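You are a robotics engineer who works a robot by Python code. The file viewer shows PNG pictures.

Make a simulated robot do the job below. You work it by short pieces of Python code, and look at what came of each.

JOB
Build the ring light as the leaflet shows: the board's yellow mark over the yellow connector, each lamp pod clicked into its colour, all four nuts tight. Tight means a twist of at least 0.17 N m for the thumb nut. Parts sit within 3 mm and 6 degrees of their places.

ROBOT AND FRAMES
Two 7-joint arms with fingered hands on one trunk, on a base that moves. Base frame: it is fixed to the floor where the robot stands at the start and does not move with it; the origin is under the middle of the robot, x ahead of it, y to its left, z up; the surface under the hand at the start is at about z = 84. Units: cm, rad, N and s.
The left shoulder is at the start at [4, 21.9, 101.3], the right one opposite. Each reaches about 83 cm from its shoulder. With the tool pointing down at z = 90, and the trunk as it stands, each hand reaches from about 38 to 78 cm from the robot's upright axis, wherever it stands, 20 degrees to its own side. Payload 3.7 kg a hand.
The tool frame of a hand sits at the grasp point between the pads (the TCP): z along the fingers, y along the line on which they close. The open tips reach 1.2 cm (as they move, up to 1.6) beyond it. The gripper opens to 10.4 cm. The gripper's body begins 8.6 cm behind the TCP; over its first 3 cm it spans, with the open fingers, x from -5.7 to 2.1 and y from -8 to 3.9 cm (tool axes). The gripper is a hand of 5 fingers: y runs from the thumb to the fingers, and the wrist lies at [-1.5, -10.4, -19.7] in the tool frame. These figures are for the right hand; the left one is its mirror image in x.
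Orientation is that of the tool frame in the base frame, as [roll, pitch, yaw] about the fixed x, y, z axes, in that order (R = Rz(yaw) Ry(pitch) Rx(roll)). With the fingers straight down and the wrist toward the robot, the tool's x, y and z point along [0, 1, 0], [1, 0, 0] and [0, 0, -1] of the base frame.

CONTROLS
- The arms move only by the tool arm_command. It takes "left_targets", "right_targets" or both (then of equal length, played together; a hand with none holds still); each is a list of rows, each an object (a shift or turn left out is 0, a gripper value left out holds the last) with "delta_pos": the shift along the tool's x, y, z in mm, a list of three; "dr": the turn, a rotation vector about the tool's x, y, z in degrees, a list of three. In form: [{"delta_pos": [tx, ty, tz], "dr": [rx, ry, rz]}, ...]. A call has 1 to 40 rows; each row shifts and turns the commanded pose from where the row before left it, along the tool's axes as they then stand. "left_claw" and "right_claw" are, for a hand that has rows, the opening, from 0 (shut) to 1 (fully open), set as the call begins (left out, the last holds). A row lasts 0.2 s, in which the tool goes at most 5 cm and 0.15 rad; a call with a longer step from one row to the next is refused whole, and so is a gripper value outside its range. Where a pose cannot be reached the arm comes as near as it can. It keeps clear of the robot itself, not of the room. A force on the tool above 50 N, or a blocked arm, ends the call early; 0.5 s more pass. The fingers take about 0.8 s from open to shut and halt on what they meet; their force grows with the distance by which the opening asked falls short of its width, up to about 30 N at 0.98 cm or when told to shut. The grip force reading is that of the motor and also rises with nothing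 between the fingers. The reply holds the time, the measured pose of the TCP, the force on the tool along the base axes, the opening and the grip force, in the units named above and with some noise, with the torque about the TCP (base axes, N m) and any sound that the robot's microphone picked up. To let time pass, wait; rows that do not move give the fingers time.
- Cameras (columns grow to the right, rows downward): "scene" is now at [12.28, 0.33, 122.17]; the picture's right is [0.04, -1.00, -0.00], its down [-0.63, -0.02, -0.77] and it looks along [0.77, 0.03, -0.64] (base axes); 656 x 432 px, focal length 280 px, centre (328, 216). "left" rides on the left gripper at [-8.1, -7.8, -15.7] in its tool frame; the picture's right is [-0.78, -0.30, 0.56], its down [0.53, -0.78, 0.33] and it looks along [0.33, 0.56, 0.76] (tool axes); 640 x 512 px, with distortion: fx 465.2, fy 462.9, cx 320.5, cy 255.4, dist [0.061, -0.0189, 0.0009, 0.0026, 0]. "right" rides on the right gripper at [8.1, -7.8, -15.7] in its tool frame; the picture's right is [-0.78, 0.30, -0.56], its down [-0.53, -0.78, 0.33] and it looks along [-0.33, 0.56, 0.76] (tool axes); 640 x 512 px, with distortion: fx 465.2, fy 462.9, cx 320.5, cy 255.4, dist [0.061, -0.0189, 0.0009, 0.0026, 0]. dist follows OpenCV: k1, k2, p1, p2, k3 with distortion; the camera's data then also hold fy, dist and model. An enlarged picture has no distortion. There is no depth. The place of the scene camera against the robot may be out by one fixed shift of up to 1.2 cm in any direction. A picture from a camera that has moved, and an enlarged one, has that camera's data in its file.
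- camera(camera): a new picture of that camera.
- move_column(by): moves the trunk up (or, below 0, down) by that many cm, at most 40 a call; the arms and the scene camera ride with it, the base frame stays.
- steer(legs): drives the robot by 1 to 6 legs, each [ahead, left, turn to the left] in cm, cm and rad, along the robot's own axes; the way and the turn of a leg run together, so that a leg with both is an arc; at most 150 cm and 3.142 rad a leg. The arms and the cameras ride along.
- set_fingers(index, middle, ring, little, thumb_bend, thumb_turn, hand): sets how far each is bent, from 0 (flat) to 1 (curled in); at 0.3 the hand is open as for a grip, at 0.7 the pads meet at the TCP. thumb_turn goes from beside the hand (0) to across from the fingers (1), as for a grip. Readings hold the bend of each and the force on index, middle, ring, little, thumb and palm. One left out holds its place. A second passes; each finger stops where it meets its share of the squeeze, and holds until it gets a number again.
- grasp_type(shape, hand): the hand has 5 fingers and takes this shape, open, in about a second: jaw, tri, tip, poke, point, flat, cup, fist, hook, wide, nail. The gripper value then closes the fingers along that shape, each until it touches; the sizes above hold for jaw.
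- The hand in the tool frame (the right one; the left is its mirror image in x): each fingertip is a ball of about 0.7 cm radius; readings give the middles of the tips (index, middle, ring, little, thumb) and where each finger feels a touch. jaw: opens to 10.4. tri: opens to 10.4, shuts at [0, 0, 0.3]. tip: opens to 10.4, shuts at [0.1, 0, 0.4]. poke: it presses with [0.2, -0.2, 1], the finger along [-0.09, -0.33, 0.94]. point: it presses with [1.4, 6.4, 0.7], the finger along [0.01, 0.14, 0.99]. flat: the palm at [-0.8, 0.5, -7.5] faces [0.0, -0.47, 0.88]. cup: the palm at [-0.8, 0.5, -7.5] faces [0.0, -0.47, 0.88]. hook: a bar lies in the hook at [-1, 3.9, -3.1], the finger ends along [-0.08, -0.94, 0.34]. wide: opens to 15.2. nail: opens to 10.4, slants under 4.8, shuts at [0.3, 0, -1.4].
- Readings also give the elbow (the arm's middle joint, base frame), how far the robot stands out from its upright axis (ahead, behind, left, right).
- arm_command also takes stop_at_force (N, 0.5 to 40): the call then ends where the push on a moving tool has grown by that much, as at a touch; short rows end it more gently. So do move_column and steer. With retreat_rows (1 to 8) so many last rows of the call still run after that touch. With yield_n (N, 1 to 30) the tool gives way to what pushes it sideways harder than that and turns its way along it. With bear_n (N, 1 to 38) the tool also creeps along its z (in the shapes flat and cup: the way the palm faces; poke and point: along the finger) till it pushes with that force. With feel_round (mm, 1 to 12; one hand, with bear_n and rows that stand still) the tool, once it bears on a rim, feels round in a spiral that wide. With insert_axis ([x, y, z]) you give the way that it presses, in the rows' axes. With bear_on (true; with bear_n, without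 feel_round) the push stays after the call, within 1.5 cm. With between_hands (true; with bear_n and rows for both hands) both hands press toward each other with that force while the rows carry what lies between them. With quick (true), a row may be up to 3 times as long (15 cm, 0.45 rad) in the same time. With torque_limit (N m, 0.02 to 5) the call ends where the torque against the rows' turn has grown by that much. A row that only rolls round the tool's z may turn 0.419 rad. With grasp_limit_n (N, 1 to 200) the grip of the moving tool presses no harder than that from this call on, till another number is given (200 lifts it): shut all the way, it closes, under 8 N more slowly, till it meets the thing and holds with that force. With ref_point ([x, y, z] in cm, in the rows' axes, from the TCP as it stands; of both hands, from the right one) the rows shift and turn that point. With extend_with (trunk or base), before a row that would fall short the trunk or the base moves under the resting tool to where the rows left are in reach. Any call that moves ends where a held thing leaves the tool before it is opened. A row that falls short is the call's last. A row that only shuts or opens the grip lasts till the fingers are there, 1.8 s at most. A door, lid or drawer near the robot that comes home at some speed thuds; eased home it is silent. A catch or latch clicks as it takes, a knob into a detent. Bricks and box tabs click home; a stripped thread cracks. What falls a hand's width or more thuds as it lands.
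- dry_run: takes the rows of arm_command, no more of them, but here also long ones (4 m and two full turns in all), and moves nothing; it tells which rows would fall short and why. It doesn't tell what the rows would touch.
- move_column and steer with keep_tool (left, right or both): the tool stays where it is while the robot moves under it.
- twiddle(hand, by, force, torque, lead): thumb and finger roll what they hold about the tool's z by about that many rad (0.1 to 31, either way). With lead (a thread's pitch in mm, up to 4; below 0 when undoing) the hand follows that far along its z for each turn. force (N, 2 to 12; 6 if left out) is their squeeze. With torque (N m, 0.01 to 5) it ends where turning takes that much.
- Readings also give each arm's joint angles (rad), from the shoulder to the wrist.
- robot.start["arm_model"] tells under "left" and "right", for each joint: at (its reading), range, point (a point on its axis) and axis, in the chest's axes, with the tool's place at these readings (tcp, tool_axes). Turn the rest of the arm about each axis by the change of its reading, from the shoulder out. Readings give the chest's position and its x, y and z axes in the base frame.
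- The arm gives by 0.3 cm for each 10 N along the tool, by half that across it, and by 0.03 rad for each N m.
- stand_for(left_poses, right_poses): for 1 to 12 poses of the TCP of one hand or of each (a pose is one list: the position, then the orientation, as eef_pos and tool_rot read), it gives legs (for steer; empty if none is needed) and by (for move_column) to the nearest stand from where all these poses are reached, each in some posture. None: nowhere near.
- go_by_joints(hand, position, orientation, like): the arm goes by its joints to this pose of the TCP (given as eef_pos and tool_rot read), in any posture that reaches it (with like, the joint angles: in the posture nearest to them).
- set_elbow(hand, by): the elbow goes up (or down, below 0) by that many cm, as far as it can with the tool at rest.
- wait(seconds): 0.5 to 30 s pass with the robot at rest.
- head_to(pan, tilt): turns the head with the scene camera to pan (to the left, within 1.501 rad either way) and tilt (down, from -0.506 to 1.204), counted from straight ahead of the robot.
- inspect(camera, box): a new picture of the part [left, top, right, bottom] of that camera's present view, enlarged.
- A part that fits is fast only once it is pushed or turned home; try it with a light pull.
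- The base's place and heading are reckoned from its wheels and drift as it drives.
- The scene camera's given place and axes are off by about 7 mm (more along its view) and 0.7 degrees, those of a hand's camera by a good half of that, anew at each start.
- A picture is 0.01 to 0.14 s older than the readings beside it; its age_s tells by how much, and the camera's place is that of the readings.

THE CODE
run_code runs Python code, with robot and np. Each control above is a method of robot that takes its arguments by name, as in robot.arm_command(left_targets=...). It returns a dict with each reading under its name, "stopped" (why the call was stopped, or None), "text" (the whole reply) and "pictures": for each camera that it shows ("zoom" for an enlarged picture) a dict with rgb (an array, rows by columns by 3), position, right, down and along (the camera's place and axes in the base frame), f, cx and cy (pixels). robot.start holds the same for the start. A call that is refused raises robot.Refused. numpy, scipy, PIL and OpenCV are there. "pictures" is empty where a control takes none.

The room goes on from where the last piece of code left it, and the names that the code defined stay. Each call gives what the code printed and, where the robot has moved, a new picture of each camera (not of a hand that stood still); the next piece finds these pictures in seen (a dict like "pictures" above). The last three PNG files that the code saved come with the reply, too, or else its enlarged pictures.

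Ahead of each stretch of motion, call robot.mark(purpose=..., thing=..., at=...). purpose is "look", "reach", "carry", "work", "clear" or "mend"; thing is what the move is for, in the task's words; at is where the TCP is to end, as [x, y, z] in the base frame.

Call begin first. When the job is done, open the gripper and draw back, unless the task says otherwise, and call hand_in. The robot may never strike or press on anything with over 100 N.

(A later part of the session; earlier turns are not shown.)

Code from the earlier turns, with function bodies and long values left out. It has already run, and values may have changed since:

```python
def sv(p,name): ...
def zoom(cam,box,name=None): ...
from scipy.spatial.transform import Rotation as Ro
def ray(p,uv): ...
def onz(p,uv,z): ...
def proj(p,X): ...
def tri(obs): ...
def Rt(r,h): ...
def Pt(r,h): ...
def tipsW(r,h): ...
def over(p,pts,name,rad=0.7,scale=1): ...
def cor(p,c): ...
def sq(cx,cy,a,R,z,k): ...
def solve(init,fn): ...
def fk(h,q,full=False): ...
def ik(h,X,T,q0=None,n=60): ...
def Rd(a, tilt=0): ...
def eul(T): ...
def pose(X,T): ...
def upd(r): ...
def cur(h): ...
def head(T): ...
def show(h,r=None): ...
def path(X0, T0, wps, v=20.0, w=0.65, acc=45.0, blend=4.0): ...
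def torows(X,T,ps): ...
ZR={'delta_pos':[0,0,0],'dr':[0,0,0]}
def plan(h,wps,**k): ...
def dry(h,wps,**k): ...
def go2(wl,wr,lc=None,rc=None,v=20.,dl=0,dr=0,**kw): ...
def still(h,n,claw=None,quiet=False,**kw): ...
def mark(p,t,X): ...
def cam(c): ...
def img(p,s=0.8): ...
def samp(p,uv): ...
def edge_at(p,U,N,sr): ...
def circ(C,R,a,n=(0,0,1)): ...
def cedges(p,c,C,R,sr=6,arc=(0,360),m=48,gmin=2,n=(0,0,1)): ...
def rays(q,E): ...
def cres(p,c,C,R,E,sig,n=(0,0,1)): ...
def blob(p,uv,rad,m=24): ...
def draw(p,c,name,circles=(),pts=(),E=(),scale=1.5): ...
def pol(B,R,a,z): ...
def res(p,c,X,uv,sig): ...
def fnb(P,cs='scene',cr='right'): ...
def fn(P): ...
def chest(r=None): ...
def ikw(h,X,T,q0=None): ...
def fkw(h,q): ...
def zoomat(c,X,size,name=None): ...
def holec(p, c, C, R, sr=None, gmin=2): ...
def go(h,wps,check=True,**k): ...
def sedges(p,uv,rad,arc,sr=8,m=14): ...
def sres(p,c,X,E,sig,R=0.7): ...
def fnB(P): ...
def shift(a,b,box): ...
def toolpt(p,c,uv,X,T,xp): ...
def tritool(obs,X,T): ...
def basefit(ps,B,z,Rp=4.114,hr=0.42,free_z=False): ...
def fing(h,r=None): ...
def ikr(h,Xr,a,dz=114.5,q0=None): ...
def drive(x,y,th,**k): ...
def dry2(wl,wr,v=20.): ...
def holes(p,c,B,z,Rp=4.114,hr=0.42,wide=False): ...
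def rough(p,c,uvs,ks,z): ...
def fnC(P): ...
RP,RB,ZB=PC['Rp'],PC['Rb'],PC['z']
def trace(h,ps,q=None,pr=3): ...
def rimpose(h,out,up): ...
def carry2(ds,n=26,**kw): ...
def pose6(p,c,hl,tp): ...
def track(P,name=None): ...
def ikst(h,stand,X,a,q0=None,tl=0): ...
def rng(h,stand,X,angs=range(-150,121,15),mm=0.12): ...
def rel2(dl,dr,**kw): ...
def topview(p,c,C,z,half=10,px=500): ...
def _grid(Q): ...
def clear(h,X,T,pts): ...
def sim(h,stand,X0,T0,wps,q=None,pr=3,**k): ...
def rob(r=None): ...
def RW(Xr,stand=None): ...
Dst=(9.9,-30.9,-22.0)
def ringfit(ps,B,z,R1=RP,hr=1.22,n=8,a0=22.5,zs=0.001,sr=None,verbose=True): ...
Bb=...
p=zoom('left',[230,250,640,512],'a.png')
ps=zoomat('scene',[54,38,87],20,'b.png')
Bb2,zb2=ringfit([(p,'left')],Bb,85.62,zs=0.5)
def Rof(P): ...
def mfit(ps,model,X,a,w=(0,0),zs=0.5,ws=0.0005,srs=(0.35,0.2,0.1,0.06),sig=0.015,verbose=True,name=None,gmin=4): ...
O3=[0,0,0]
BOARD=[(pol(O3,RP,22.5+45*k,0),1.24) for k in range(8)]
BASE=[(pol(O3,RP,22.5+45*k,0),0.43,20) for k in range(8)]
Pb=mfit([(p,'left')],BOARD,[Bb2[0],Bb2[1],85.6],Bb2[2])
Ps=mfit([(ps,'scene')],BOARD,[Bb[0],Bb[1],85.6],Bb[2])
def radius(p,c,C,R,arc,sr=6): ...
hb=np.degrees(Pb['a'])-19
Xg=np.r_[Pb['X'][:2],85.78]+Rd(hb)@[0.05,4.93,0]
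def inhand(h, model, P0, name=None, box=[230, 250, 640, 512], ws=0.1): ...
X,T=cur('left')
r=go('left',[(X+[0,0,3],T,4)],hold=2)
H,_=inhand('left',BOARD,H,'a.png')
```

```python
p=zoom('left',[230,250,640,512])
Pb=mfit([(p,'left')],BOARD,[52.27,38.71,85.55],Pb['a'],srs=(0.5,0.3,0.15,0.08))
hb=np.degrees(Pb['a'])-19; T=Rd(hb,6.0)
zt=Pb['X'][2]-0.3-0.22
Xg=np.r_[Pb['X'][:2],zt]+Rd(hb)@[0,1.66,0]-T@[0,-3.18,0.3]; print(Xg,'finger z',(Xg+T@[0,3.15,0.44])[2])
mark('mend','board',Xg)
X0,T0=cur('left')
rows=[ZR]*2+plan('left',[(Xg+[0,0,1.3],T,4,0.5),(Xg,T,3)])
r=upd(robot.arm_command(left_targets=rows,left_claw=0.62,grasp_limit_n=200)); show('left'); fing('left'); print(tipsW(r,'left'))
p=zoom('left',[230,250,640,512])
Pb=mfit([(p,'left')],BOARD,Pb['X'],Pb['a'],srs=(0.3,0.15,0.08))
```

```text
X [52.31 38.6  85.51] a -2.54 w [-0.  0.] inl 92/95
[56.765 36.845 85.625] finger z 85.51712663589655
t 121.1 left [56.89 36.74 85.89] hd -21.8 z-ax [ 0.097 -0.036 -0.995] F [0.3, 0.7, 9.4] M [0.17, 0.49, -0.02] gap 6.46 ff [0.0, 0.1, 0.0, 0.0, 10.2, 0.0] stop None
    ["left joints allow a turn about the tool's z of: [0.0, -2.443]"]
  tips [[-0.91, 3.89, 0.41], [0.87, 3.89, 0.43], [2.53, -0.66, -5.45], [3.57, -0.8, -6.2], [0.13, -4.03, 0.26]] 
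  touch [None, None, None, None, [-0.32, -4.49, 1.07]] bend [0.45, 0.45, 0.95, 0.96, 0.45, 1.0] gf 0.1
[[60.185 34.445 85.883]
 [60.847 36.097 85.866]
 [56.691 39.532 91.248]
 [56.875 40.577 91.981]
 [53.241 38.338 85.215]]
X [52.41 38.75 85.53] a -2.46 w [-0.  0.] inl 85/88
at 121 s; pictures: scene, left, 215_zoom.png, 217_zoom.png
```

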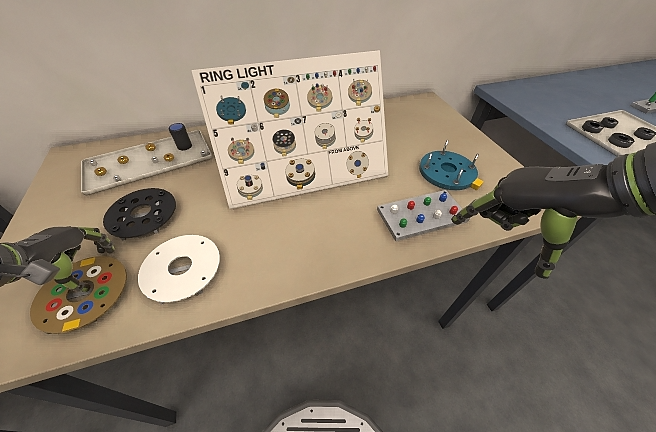

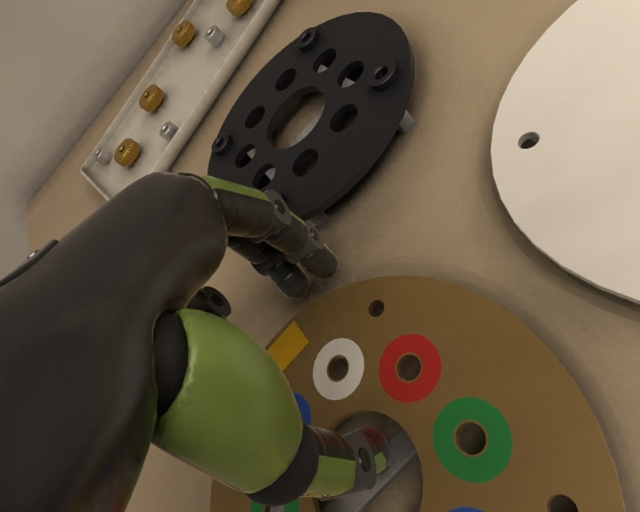

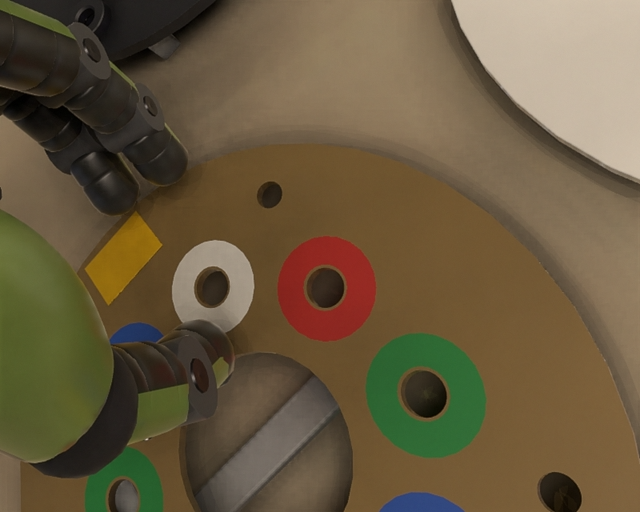

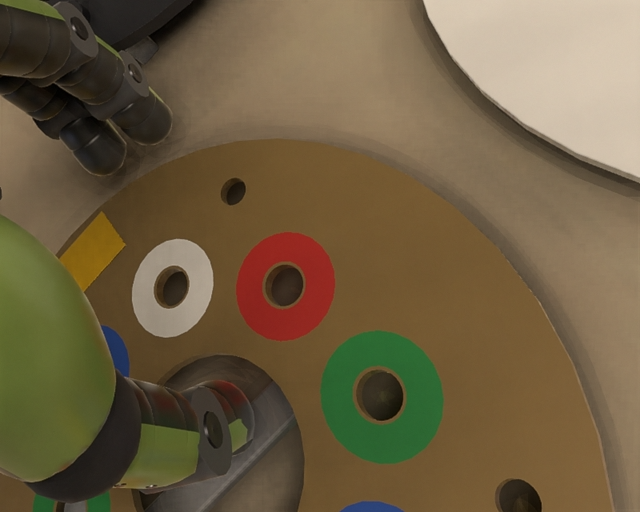

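```python
r=upd(robot.arm_command(left_targets=[{'delta_pos':[0,0,-2.5]},ZR,ZR,{'delta_pos':[0,1.0,1.2]},{'delta_pos':[0,0,0.8]},ZR],left_claw=0.51)); show('left'); fing('left'); tw=tipsW(r,'left'); print(tw)
p=zoom('left',[230,250,640,512])
Pb=mfit([(p,'left')],BOARD,Pb['X'],Pb['a'],srs=(0.3,0.15,0.08)); print(np.linalg.norm(tw[:,:2]-Pb['X'][:2],axis=1),tw[:,2]-Pb['X'][2])
```

```text
t 124.5 left [56.94 36.72 85.63] hd -21.9 z-ax [ 0.1   -0.04  -0.994] F [1.0, 0.7, 1.5] M [0.02, 0.02, 0.01] gap 5.29 ff [0.0, 0.0, 0.1, 0.0, 2.0, 0.0] stop None
    ["left joints allow a turn about the tool's z of: [0.0, -2.443]"]
  tips [[-0.87, 3.51, 0.52], [0.88, 3.42, 0.41], [2.53, -0.66, -5.45], [3.57, -0.8, -6.2], [0.06, -3.42, 0.35]] 
  touch [None, None, None, None, [-0.39, -3.94, 0.83]] bend [0.49, 0.49, 0.95, 0.97, 0.5, 1.0] gf 0.0
[[59.904 34.589 85.49 ]
 [60.464 36.25  85.59 ]
 [56.733 39.531 90.978]
 [56.918 40.577 91.708]
 [53.843 38.032 84.915]]
X [52.4  38.47 85.54] a -1.21 w [-0.  0.] inl 90/93
[8.446 8.361 4.458 4.982 1.506] [-0.055  0.045  5.433  6.163 -0.63 ]
at 124 s; pictures: scene, left, 220_zoom.png
```

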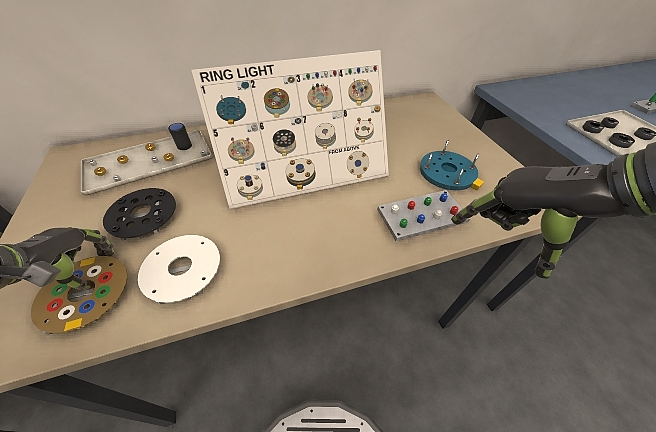

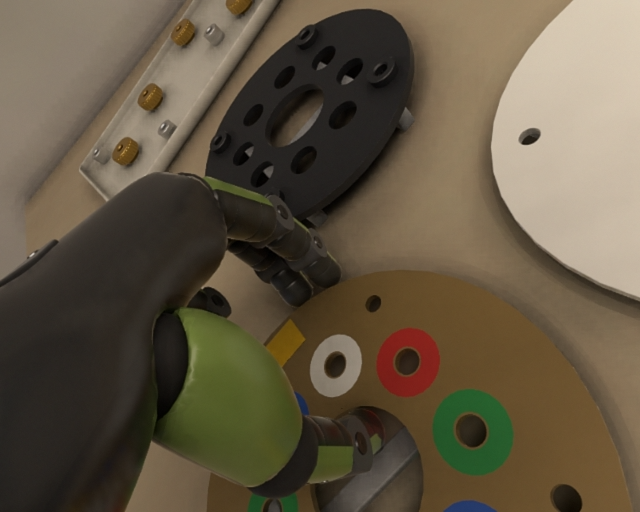

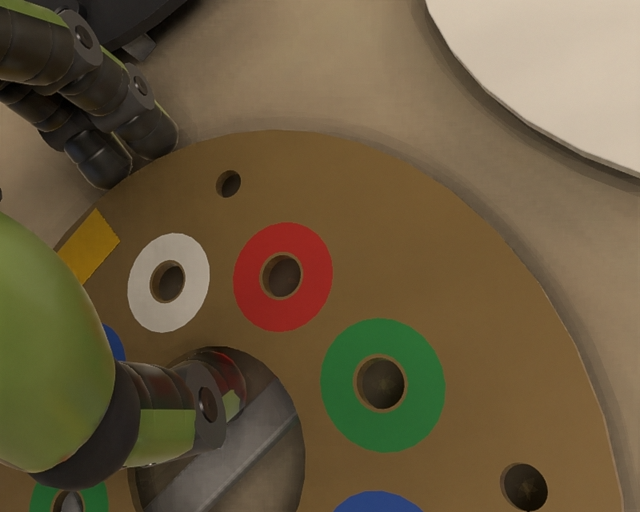

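```python
r=still('left',3,claw=0.42,grasp_limit_n=7); fing('left')
X,T=cur('left'); p=zoom('left',[230,250,640,512])
Pb=mfit([(p,'left')],BOARD,Pb['X'],Pb['a'],srs=(0.3,0.15,0.08),ws=0.05); H=dict(X=T.T@(Pb['X']-X),R=T.T@Rof(Pb)); print(H['X'])
mark('carry','board',X+[0,0,2])
r=go('left',[(X+[0,0,2],T,2.5)],hold=3); fing('left')
H,_=inhand('left',BOARD,H,'a.png'); zoomat('scene',[54,38,88],20,'b.png');
```

```text
t 127.9 left [56.94 36.77 85.62] hd -21.7 z-ax [ 0.101 -0.038 -0.994] F [-0.3, 1.3, -0.7] M [-0.01, -0.02, -0.02] gap 4.75 ff [3.5, 3.5, 0.0, 0.0, 7.2, 0.1] stop None
    ["left joints allow a turn about the tool's z of: [0.0, -2.443]"]
  tips [[-0.81, 3.13, 0.42], [0.76, 3.11, 0.33], [2.45, -0.62, -6.44], [3.56, -0.69, -6.94], [-0.03, -3.21, 0.29]] 
  touch [[-0.71, 2.62, 0.4], [0.9, 2.59, 0.53], None, None, [-0.16, -2.71, -0.04]] bend [0.52, 0.52, 1.0, 1.0, 0.52, 1.0] gf 6.5
X [52.13 38.38 85.66] a 0.11 w [-0.4  0.2] inl 87/87
[-0.277 -5.028 -0.586]
t 129.6 left [56.98 36.57 87.8 ] hd -21.7 z-ax [ 0.101 -0.038 -0.994] F [-0.4, -0.6, -1.3] M [-0.06, -0.05, 0.0] gap 4.75 ff [3.4, 3.6, 0.0, 0.1, 6.6, 0.0] stop None
    ["left joints allow a turn about the tool's z of: [0.0, -2.443]"]
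  tips [[-0.81, 3.13, 0.42], [0.76, 3.11, 0.33], [2.61, -0.45, -6.54], [3.76, -0.59, -7.01], [-0.03, -3.21, 0.29]] 
  touch [[-0.69, 2.57, 0.34], [0.79, 2.58, 0.33], None, None, [-0.12, -2.7, -0.01]] bend [0.52, 0.52, 1.0, 1.0, 0.51, 1.0] gf 7.2
X [52.24 38.5  87.78] a -0.17 w [-3.   1.8] inl 86/86
in tool [ 0.04 -5.08 -0.53] normal [3.6 6.7]
at 131 s; pictures: scene, left, a.png, b.png
```

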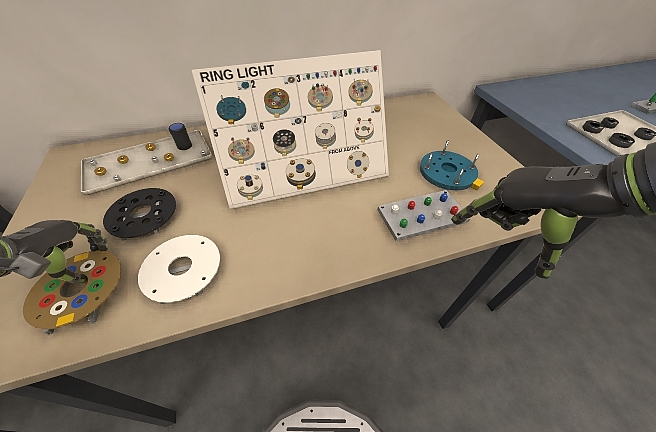

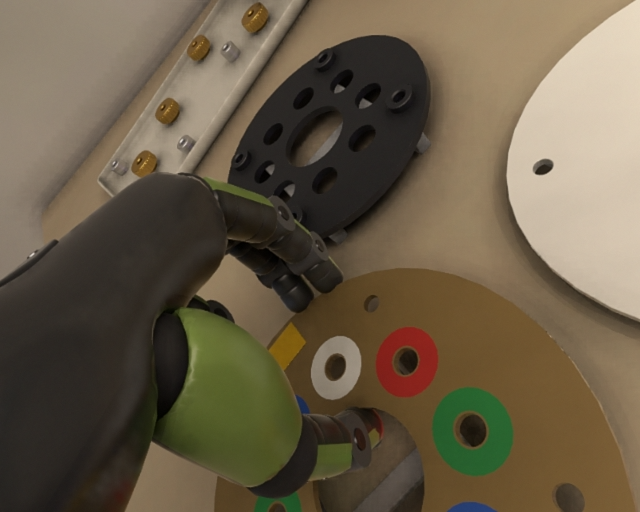

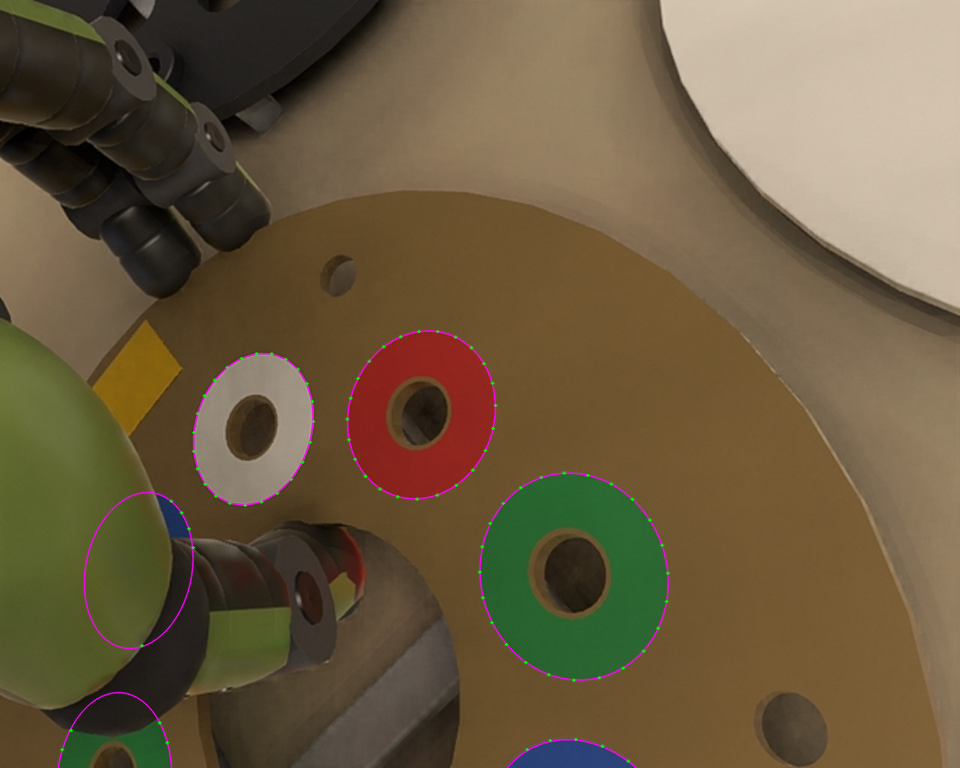

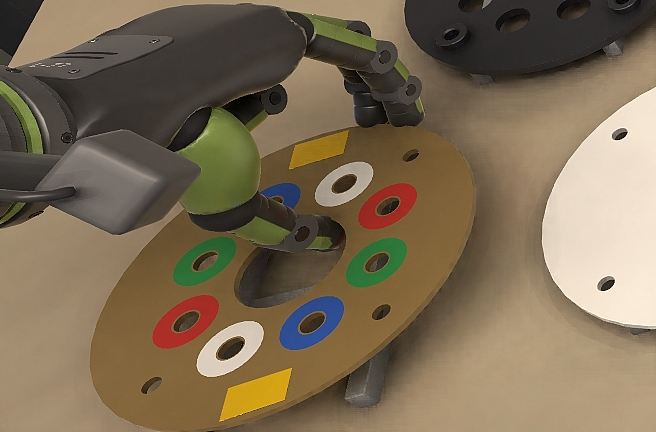

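```python
X,T=cur('left'); Xc=RW([43,17,96.5])
mark('carry','board',RW([43,17,96.5],Dst))
r=go('left',[(X+[0,0,5],T,10,3),(Xc,Rd(-8,6))],v=15)
H,_=inhand('left',BOARD,H); fing('left')
```

```text
t 134.7 left [50.58  8.47 96.24] hd -8.3 z-ax [ 0.1   -0.014 -0.995] F [-0.4, 1.2, -0.2] M [0.01, -0.05, -0.01] gap 4.7 ff [2.8, 3.6, 0.0, 0.0, 6.4, 0.1] stop None
    ["left joints allow a turn about the tool's z of: [4.538, -1.396]"]
X [45.46  9.2  96.35] a 13.48 w [-5.  3.] inl 88/89
in tool [-0.02 -5.14 -0.63] normal [5.4 8. ]
  tips [[-0.91, 3.22, 0.48], [0.76, 3.11, 0.33], [2.61, -0.45, -6.54], [3.76, -0.59, -7.01], [0.02, -3.12, 0.26]] 
  touch [[-0.81, 2.53, 0.36], [0.89, 2.57, 0.56], None, None, [-0.06, -2.65, 0.01]] bend [0.51, 0.52, 1.0, 1.0, 0.52, 1.0] gf 6.6
at 135 s; pictures: scene, left, 232_zoom.png
```

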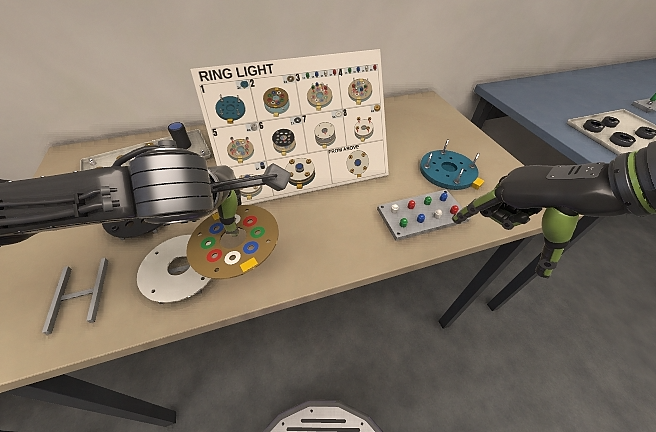

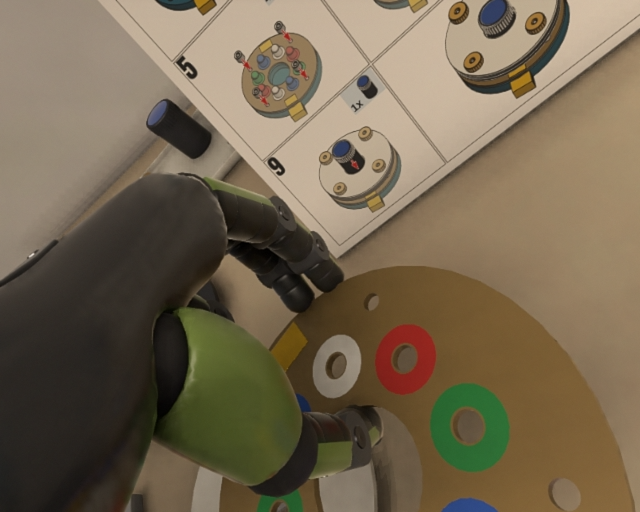

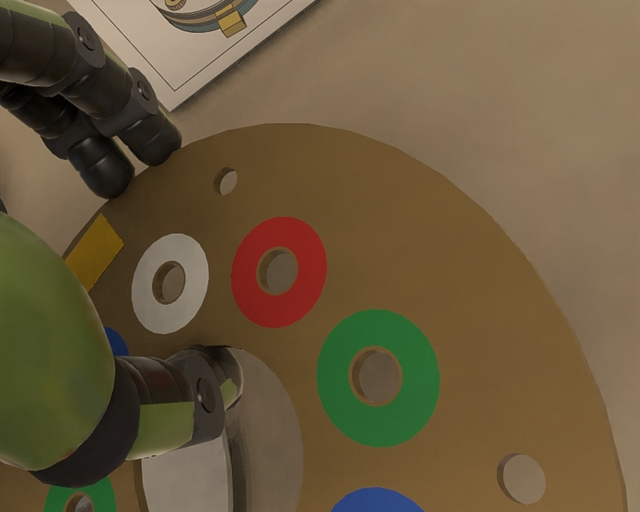

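```python
r=still('left',1,claw=0.42,grasp_limit_n=5,quiet=True)
r=drive(*Dst)
pa=zoomat('scene',[57.7,-47.8,87],22,'a.png'); pb=zoomat('right',[57.7,-47.8,87],22,'b.png'); pl_=cam('left')
H,_=inhand('left',BOARD,H); fing('left'); show('left')
```

```text
drive [10.02, -29.79, -0.381] dt 2.6 None
X [ 50.85 -29.71  96.29] a 13.14 w [-6.9  2.2] inl 84/84
in tool [-0.39 -5.12 -0.6 ] normal [6.9 6.9]
  tips [[-0.91, 3.11, 0.42], [0.76, 3.11, 0.33], [2.59, -0.56, -6.39], [3.74, -0.64, -6.91], [0.07, -3.21, 0.25]] 
  touch [[-0.76, 2.62, 0.29], [0.71, 2.65, 0.43], None, None, [-0.02, -2.69, -0.02]] bend [0.52, 0.52, 1.0, 1.0, 0.51, 1.0] gf 5.2
t 139.9 left [ 56.01 -30.04  96.2 ] hd -8.0 z-ax [ 0.099 -0.017 -0.995] F [-0.4, 0.0, -1.5] M [-0.01, -0.09, 0.0] gap 4.8 ff [2.2, 2.6, 0.1, 0.1, 4.9, 0.0] stop None
at 141 s; pictures: scene, right, left, a.png, b.png
```

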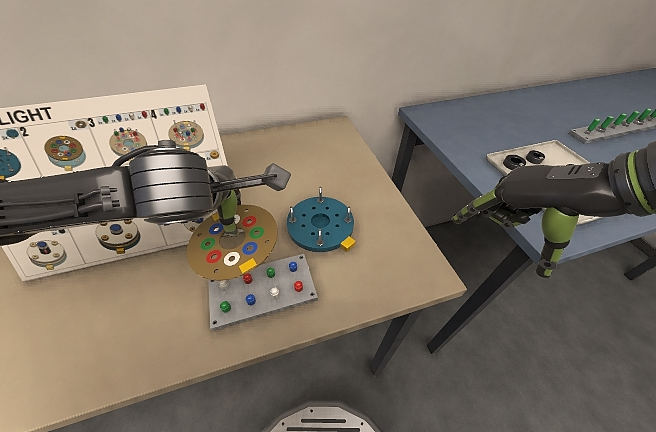

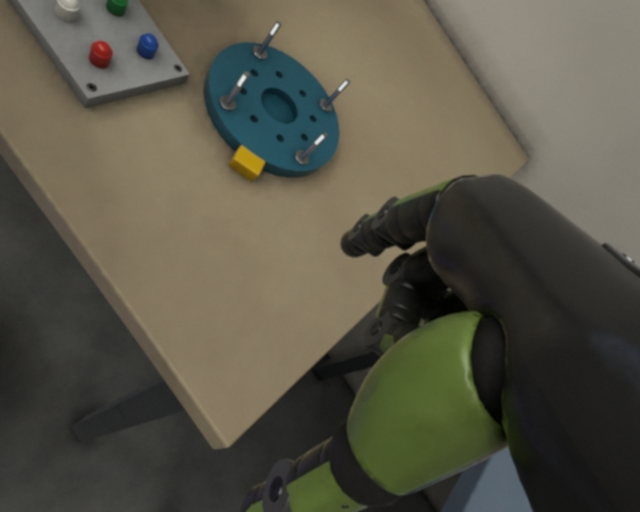

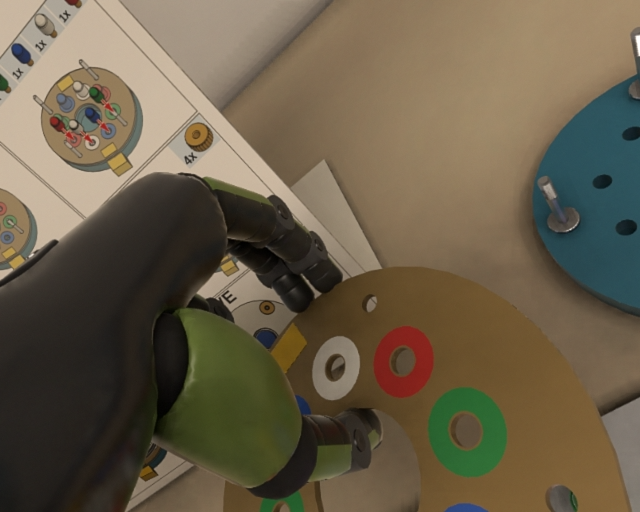

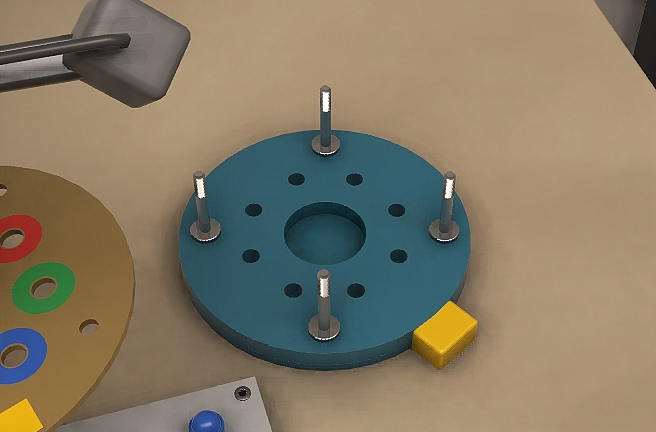

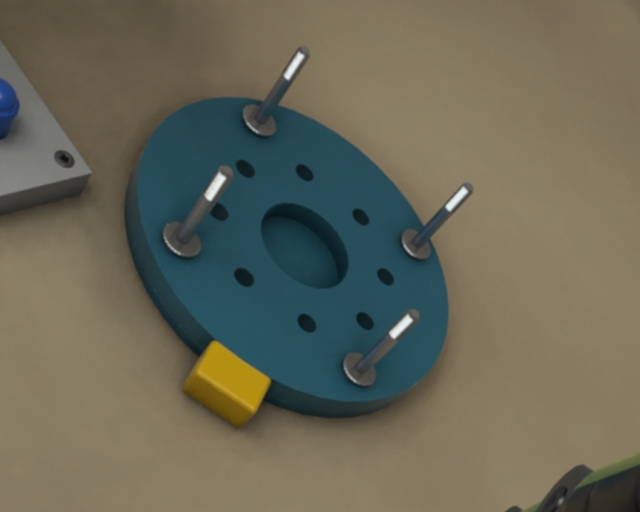

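```python
B0=rough(pa,'scene',[(444,229),(325,145),(205,229),(324,327)],range(4),85.98)
PS=mfit([(pa,'scene')],BASE,[B0[0],B0[1],ZB],B0[2],zs=0.001,srs=(0.25,0.1,0.06))
B0=rough(pb,'right',[(360,368),(416,243),(259,119),(182,238)],range(4),85.98)
PR=mfit([(pb,'right')],BASE,[B0[0],B0[1],ZB],B0[2],zs=0.001,srs=(0.25,0.1,0.06))
PL=mfit([(pl_,'left')],BASE,PS['X'],PS['a'],zs=0.001,srs=(0.35,0.2,0.1))
def place(H,C,a):
    Rw=Ro.from_euler('z',a).as_matrix(); T=Rw@H['R'].T; return np.array(C)-T@H['X'],T
aB=PS['a']+np.pi; Cc=(PS['X']+PL['X'])/2
Xp,Tp=place(H,[Cc[0],Cc[1],91.0],aB); print(Xp,head(Tp),Tp[:,2])
mark('carry','board',Xp)
r=go('left',[(Xp+[-0.5,1.5,2.2],Tp,15,2),(Xp,Tp,6)],v=15)
pa=zoomat('scene',[57.7,-47.8,89],19,'a.png'); pb=zoomat('right',[57.7,-47.8,89],19,'b.png'); pc=zoom('left',[230,250,640,512],'c.png')
```

```text
X [ 57.9  -47.56  85.68] a -155.28 w [-0. -0.] inl 118/160
X [ 58.11 -47.33  85.68] a -155.27 w [ 0.  -0.1] inl 142/158
X [ 57.84 -47.71  85.68] a -155.18 w [0. 0.] inl 53/53
[ 62.99  -46.925  91.068] 2.7957000973442065 [ 0.113  0.127 -0.985]
t 143.2 left [ 62.99 -47.3   91.02] hd 2.7 z-ax [ 0.114  0.132 -0.985] F [-0.2, 0.3, -1.3] M [-0.04, -0.04, 0.02] gap 4.8 ff [2.2, 2.3, 0.1, 0.0, 4.7, 0.1] stop None
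    ["left joints allow a turn about the tool's z of: [2.793, -1.222]"]
at 144 s; pictures: scene, left, a.png, b.png, c.png
```

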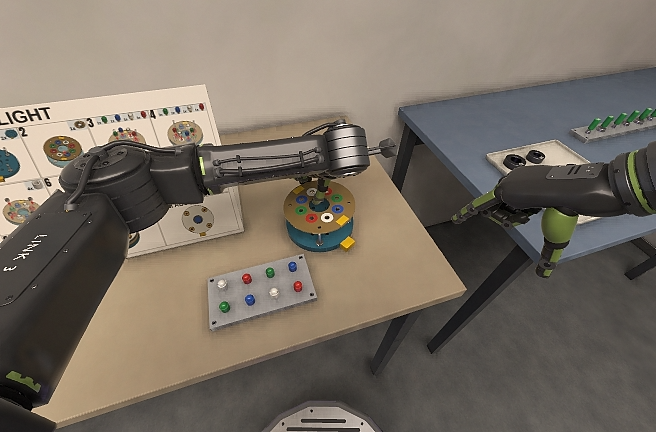

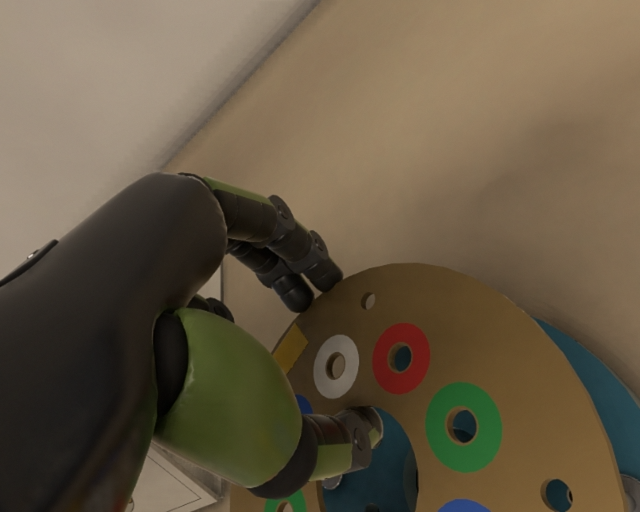

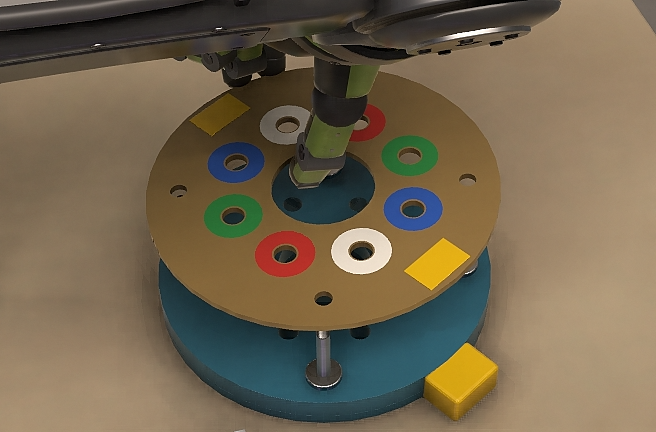

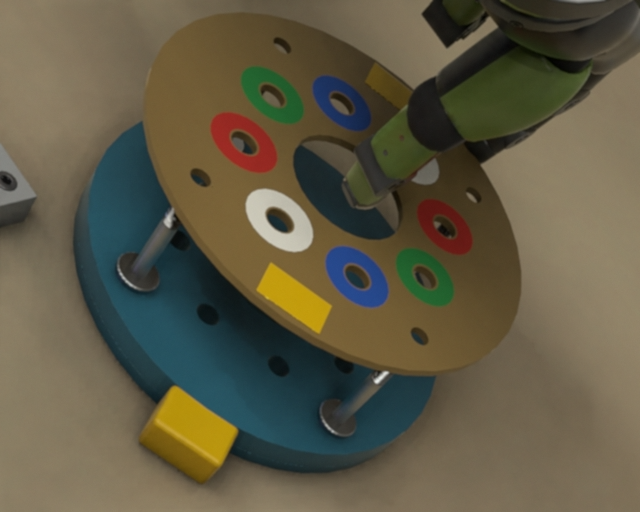

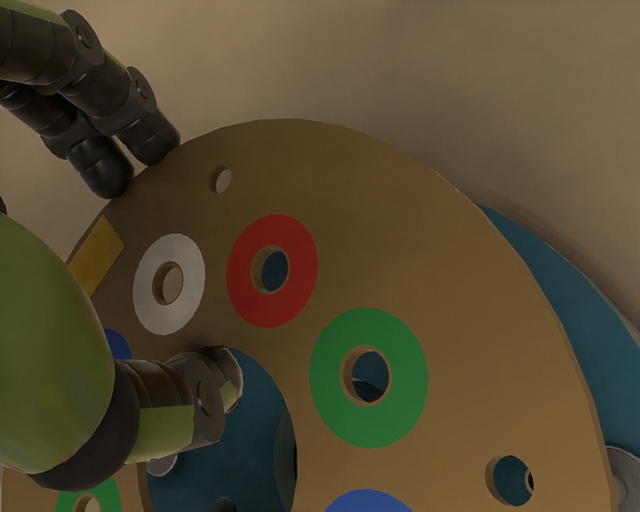

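```python
BASE2=BASE+[(pol(O3,RB,45+90*k,0.3),0.83,24) for k in range(4)]+[(np.zeros(3),7.6,90)]
def shifted(p,c,Pm,Pref):
    # picture whose corrected camera is moved so that the base appears at Pref instead of Pm
    q=cor(p,c); Rz=Ro.from_euler('z',Pref['a']-Pm['a']).as_matrix(); q=dict(q)
    q['position']=Pref['X']+Rz@(q['position']-Pm['X'])
    for k in ('right','down','along'): q[k]=Rz@q[k]
    return q
Z6=np.zeros(6)
PS2=mfit([(pa,'scene')],BASE2,PS['X'],PS['a'],zs=0.001,srs=(0.15,0.08,0.05),name='a.png')
PR2=mfit([(pb,'right')],BASE2,PR['X'],PR['a'],zs=0.001,srs=(0.15,0.08,0.05),name='b.png')
H,PBl=inhand('left',BOARD,H)
qa,qb=shifted(pa,'scene',PS2,PS2),shifted(pb,'right',PR2,PS2)
Pj=mfit([(qa,Z6),(qb,Z6)],BOARD,PBl['X'],PBl['a'],w=PBl['w'],ws=0.1,srs=(0.4,0.2,0.1,0.06),name='c.png')
print('offset',Pj['X']-PS2['X'],'angle',np.degrees(Pj['a']-PS2['a'])-180)
```

```text
X [ 57.91 -47.59  85.68] a -155.17 w [0. 0.] inl 78/172
X [ 58.11 -47.37  85.68] a -155.23 w [ 0.  -0.1] inl 137/201
X [ 57.89 -47.76  90.84] a 25.22 w [-2.7  0. ] inl 86/90
in tool [-0.16 -5.1  -0.47] normal [9.9 7.1]
X [ 57.83 -47.53  91.12] a 25.57 w [-2.2  0.8] inl 243/357
offset [-0.084  0.059  5.439] angle 0.7326595385150654
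at 146 s; pictures: a.png, b.png, c.png
```

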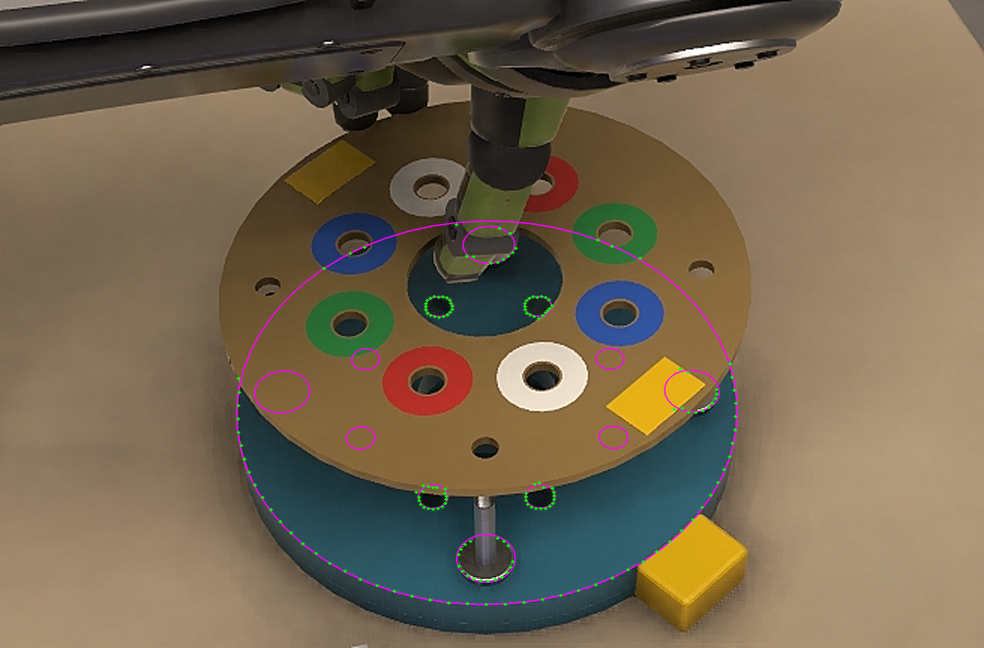

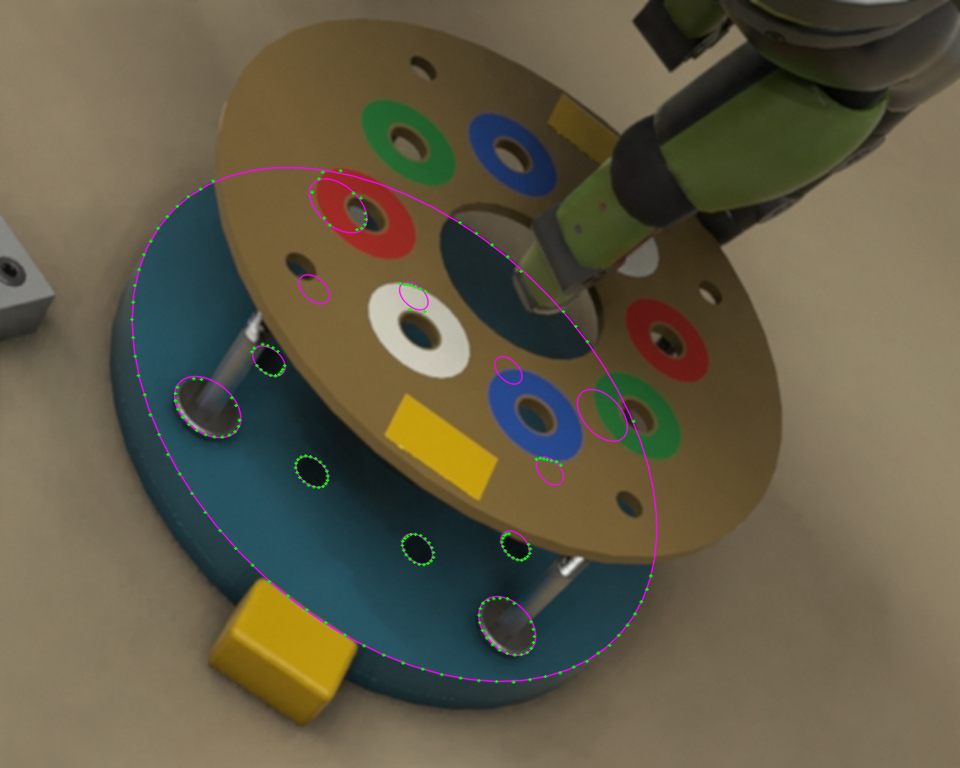

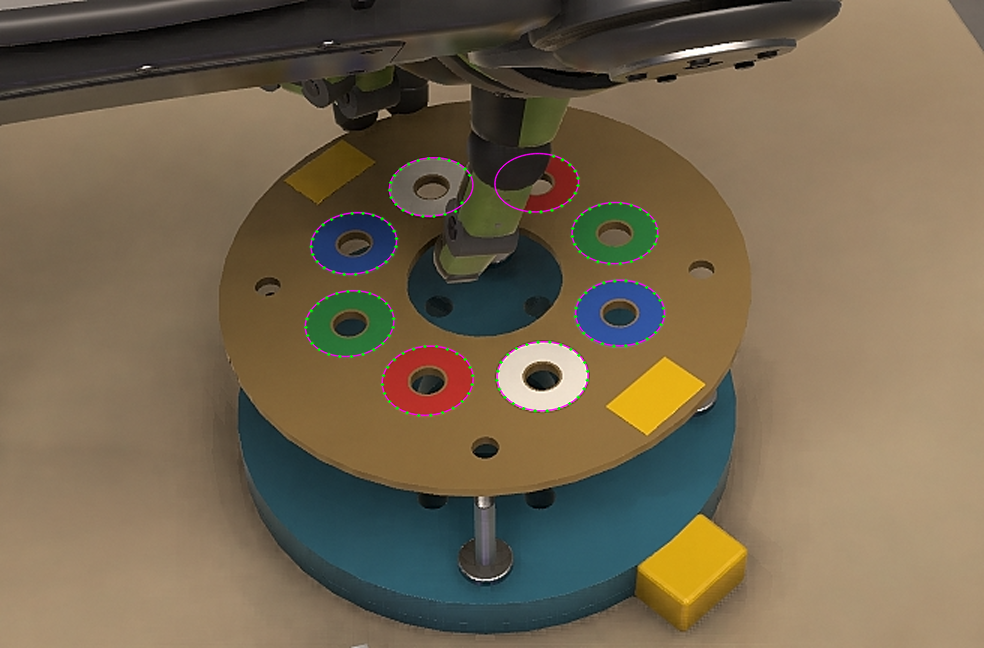

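```python
def meas(model,Pj,srs=(0.4,0.15,0.07),names=(None,None)):
    global pa,pb
    pa=zoomat('scene',PS2['X']+[0,0,3],19,names[0]); pb=zoomat('right',PS2['X']+[0,0,3],19,names[1])
    A=mfit([(pa,'scene')],BASE2,PS2['X'],PS2['a'],zs=0.001,srs=(0.1,0.05),verbose=False); B=mfit([(pb,'right')],BASE2,PR2['X'],PR2['a'],zs=0.001,srs=(0.1,0.05),verbose=False)
    P=mfit([(shifted(pa,'scene',A,PS2),Z6),(shifted(pb,'right',B,PS2),Z6)],model,Pj['X'],Pj['a'],w=Pj['w'],ws=0.1,srs=srs)
    print('offset',P['X']-PS2['X'],'angle %.2f'%((np.degrees(P['a']-PS2['a'])+45)%90-45)); return P
def correct(h,Pj,ztop,a,v=4,**kw):
    X,T=cur(h); Rn=Ro.from_euler('z',a).as_matrix()@Rof(Pj).T; Ct=np.r_[PS2['X'][:2],ztop]
    r=go(h,[(Ct+Rn@(X-Pj['X']),Rn@T,v)],check=False,w=0.25,**kw); return dict(X=Ct,a=a,w=np.zeros(2))
aB=PS2['a']+np.pi
mark('carry','board',cur('left')[0]-[0,0,0.6])
Pj=correct('left',Pj,90.55,aB)
Pj=meas(BOARD,Pj,names=('a.png','b.png'))
```

```text
t 146.9 left [ 62.94 -47.41  90.63] hd 2.0 z-ax [ 0.129  0.168 -0.977] F [-0.5, -0.1, -1.4] M [0.01, -0.06, 0.02] gap 4.75 ff [2.1, 2.1, 0.0, 0.0, 4.6, 0.0] stop None
    ["left joints allow a turn about the tool's z of: [2.618, -1.222]"]
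X [ 57.89 -47.53  90.63] a 25.00 w [-0.3 -0.9] inl 218/357
offset [-0.027  0.056  4.949] angle 0.16
at 147 s; pictures: scene, left, a.png, b.png
```

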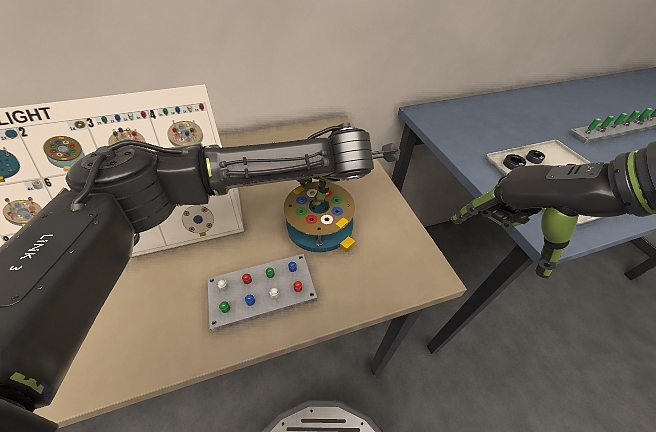

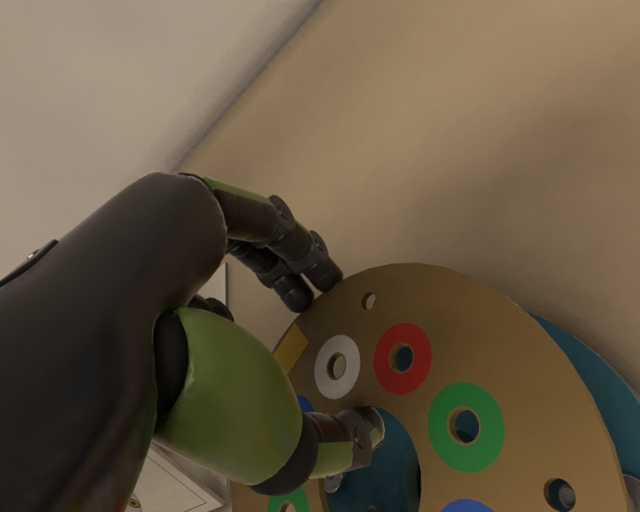

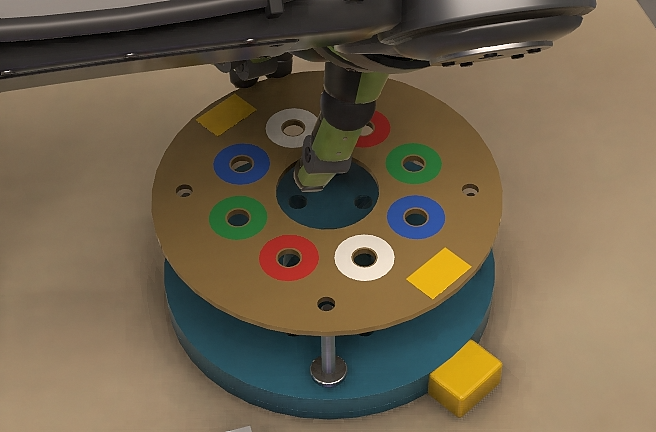

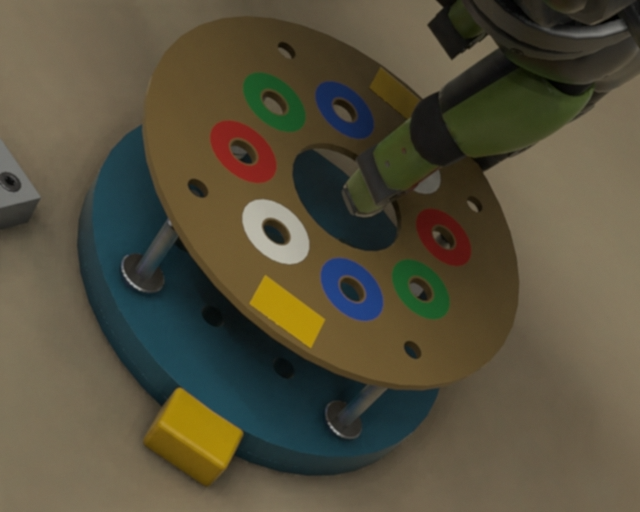

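```python
mark('carry','board',cur('left')[0]-[0,0,1.2])
Pj=correct('left',Pj,89.5,aB,v=1.5)
Pj=meas(BOARD,Pj,names=('a.png','b.png')); fing('left')
```

```text
t 149.0 left [ 63.16 -47.4   89.37] hd 1.3 z-ax [ 0.113  0.175 -0.978] F [0.0, 0.1, -0.9] M [-0.03, -0.03, 0.0] gap 4.76 ff [2.3, 1.8, 0.0, 0.0, 4.5, 0.0] stop None
    ["left joints allow a turn about the tool's z of: [2.618, -1.222]"]
X [ 57.95 -47.58  89.45] a 24.67 w [-2.5  0.3] inl 223/357
offset [0.036 0.007 3.771] angle -0.17
  tips [[-0.95, 3.05, 0.48], [0.79, 2.96, 0.4], [2.59, -0.56, -6.39], [3.74, -0.64, -6.91], [0.07, -3.21, 0.25]] 
  touch [[-0.76, 2.58, 0.32], [0.68, 2.63, 0.6], None, None, [-0.08, -2.69, -0.04]] bend [0.51, 0.52, 1.0, 1.0, 0.52, 1.0] gf 4.8
at 149 s; pictures: scene, left, a.png, b.png
```

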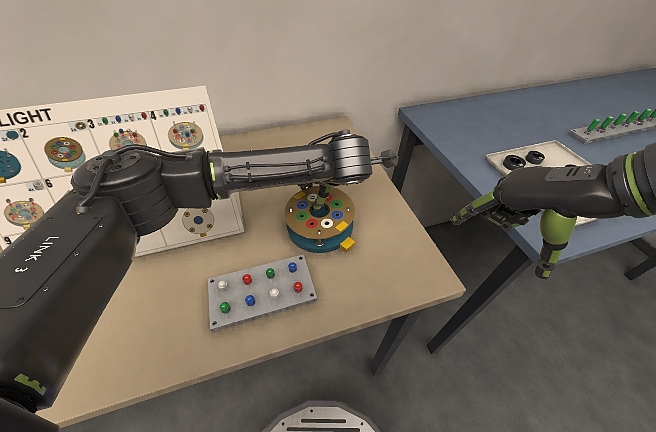

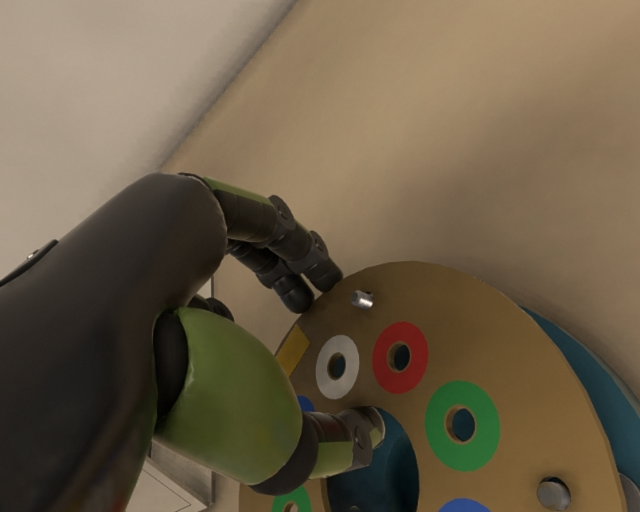

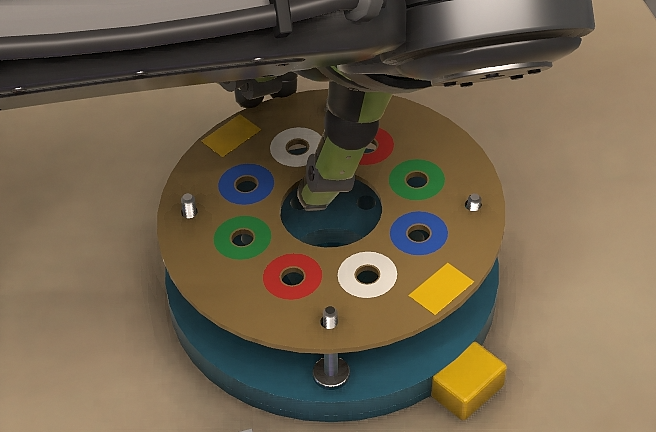

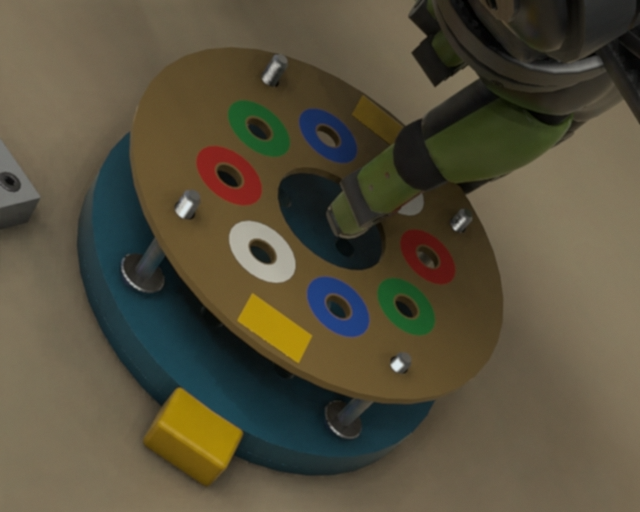

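```python
X,T=cur('left')
mark('carry','board',X-[0,0,3.05])
r=go('left',[(X+[-0.1,0,-3.05],T,2.5)],stop_at_force=5,check=False)
Pj['X']=Pj['X']+cur('left')[0]-X; Pj['w']=Pj['w']/2
Pj=meas(BOARD,Pj,names=('a.png','b.png')); fing('left')
```

```text
t 151.2 left [ 62.82 -47.47  86.61] hd 1.5 z-ax [ 0.113  0.177 -0.978] F [-1.9, 0.1, 1.7] M [-0.02, 0.03, 0.05] gap 4.48 ff [2.4, 0.9, 0.1, 0.1, 7.3, 0.1] stop None
    ["left joints allow a turn about the tool's z of: [2.618, -1.222]"]
X [ 57.96 -47.69  86.31] a 26.51 w [ 0.6 -4.2] inl 56/130
offset [ 0.044 -0.105  0.636] angle 1.67
  tips [[-0.95, 3.05, 0.48], [0.81, 2.83, 0.39], [2.59, -0.56, -6.39], [3.74, -0.64, -6.91], [0.07, -3.02, 0.32]] 
  touch [[-0.83, 2.74, 0.75], [0.48, 2.6, 1.1], None, None, [0.0, -2.65, 0.28]] bend [0.51, 0.54, 1.0, 1.0, 0.52, 1.0] gf 4.2
at 152 s; pictures: scene, left, a.png, b.png
```

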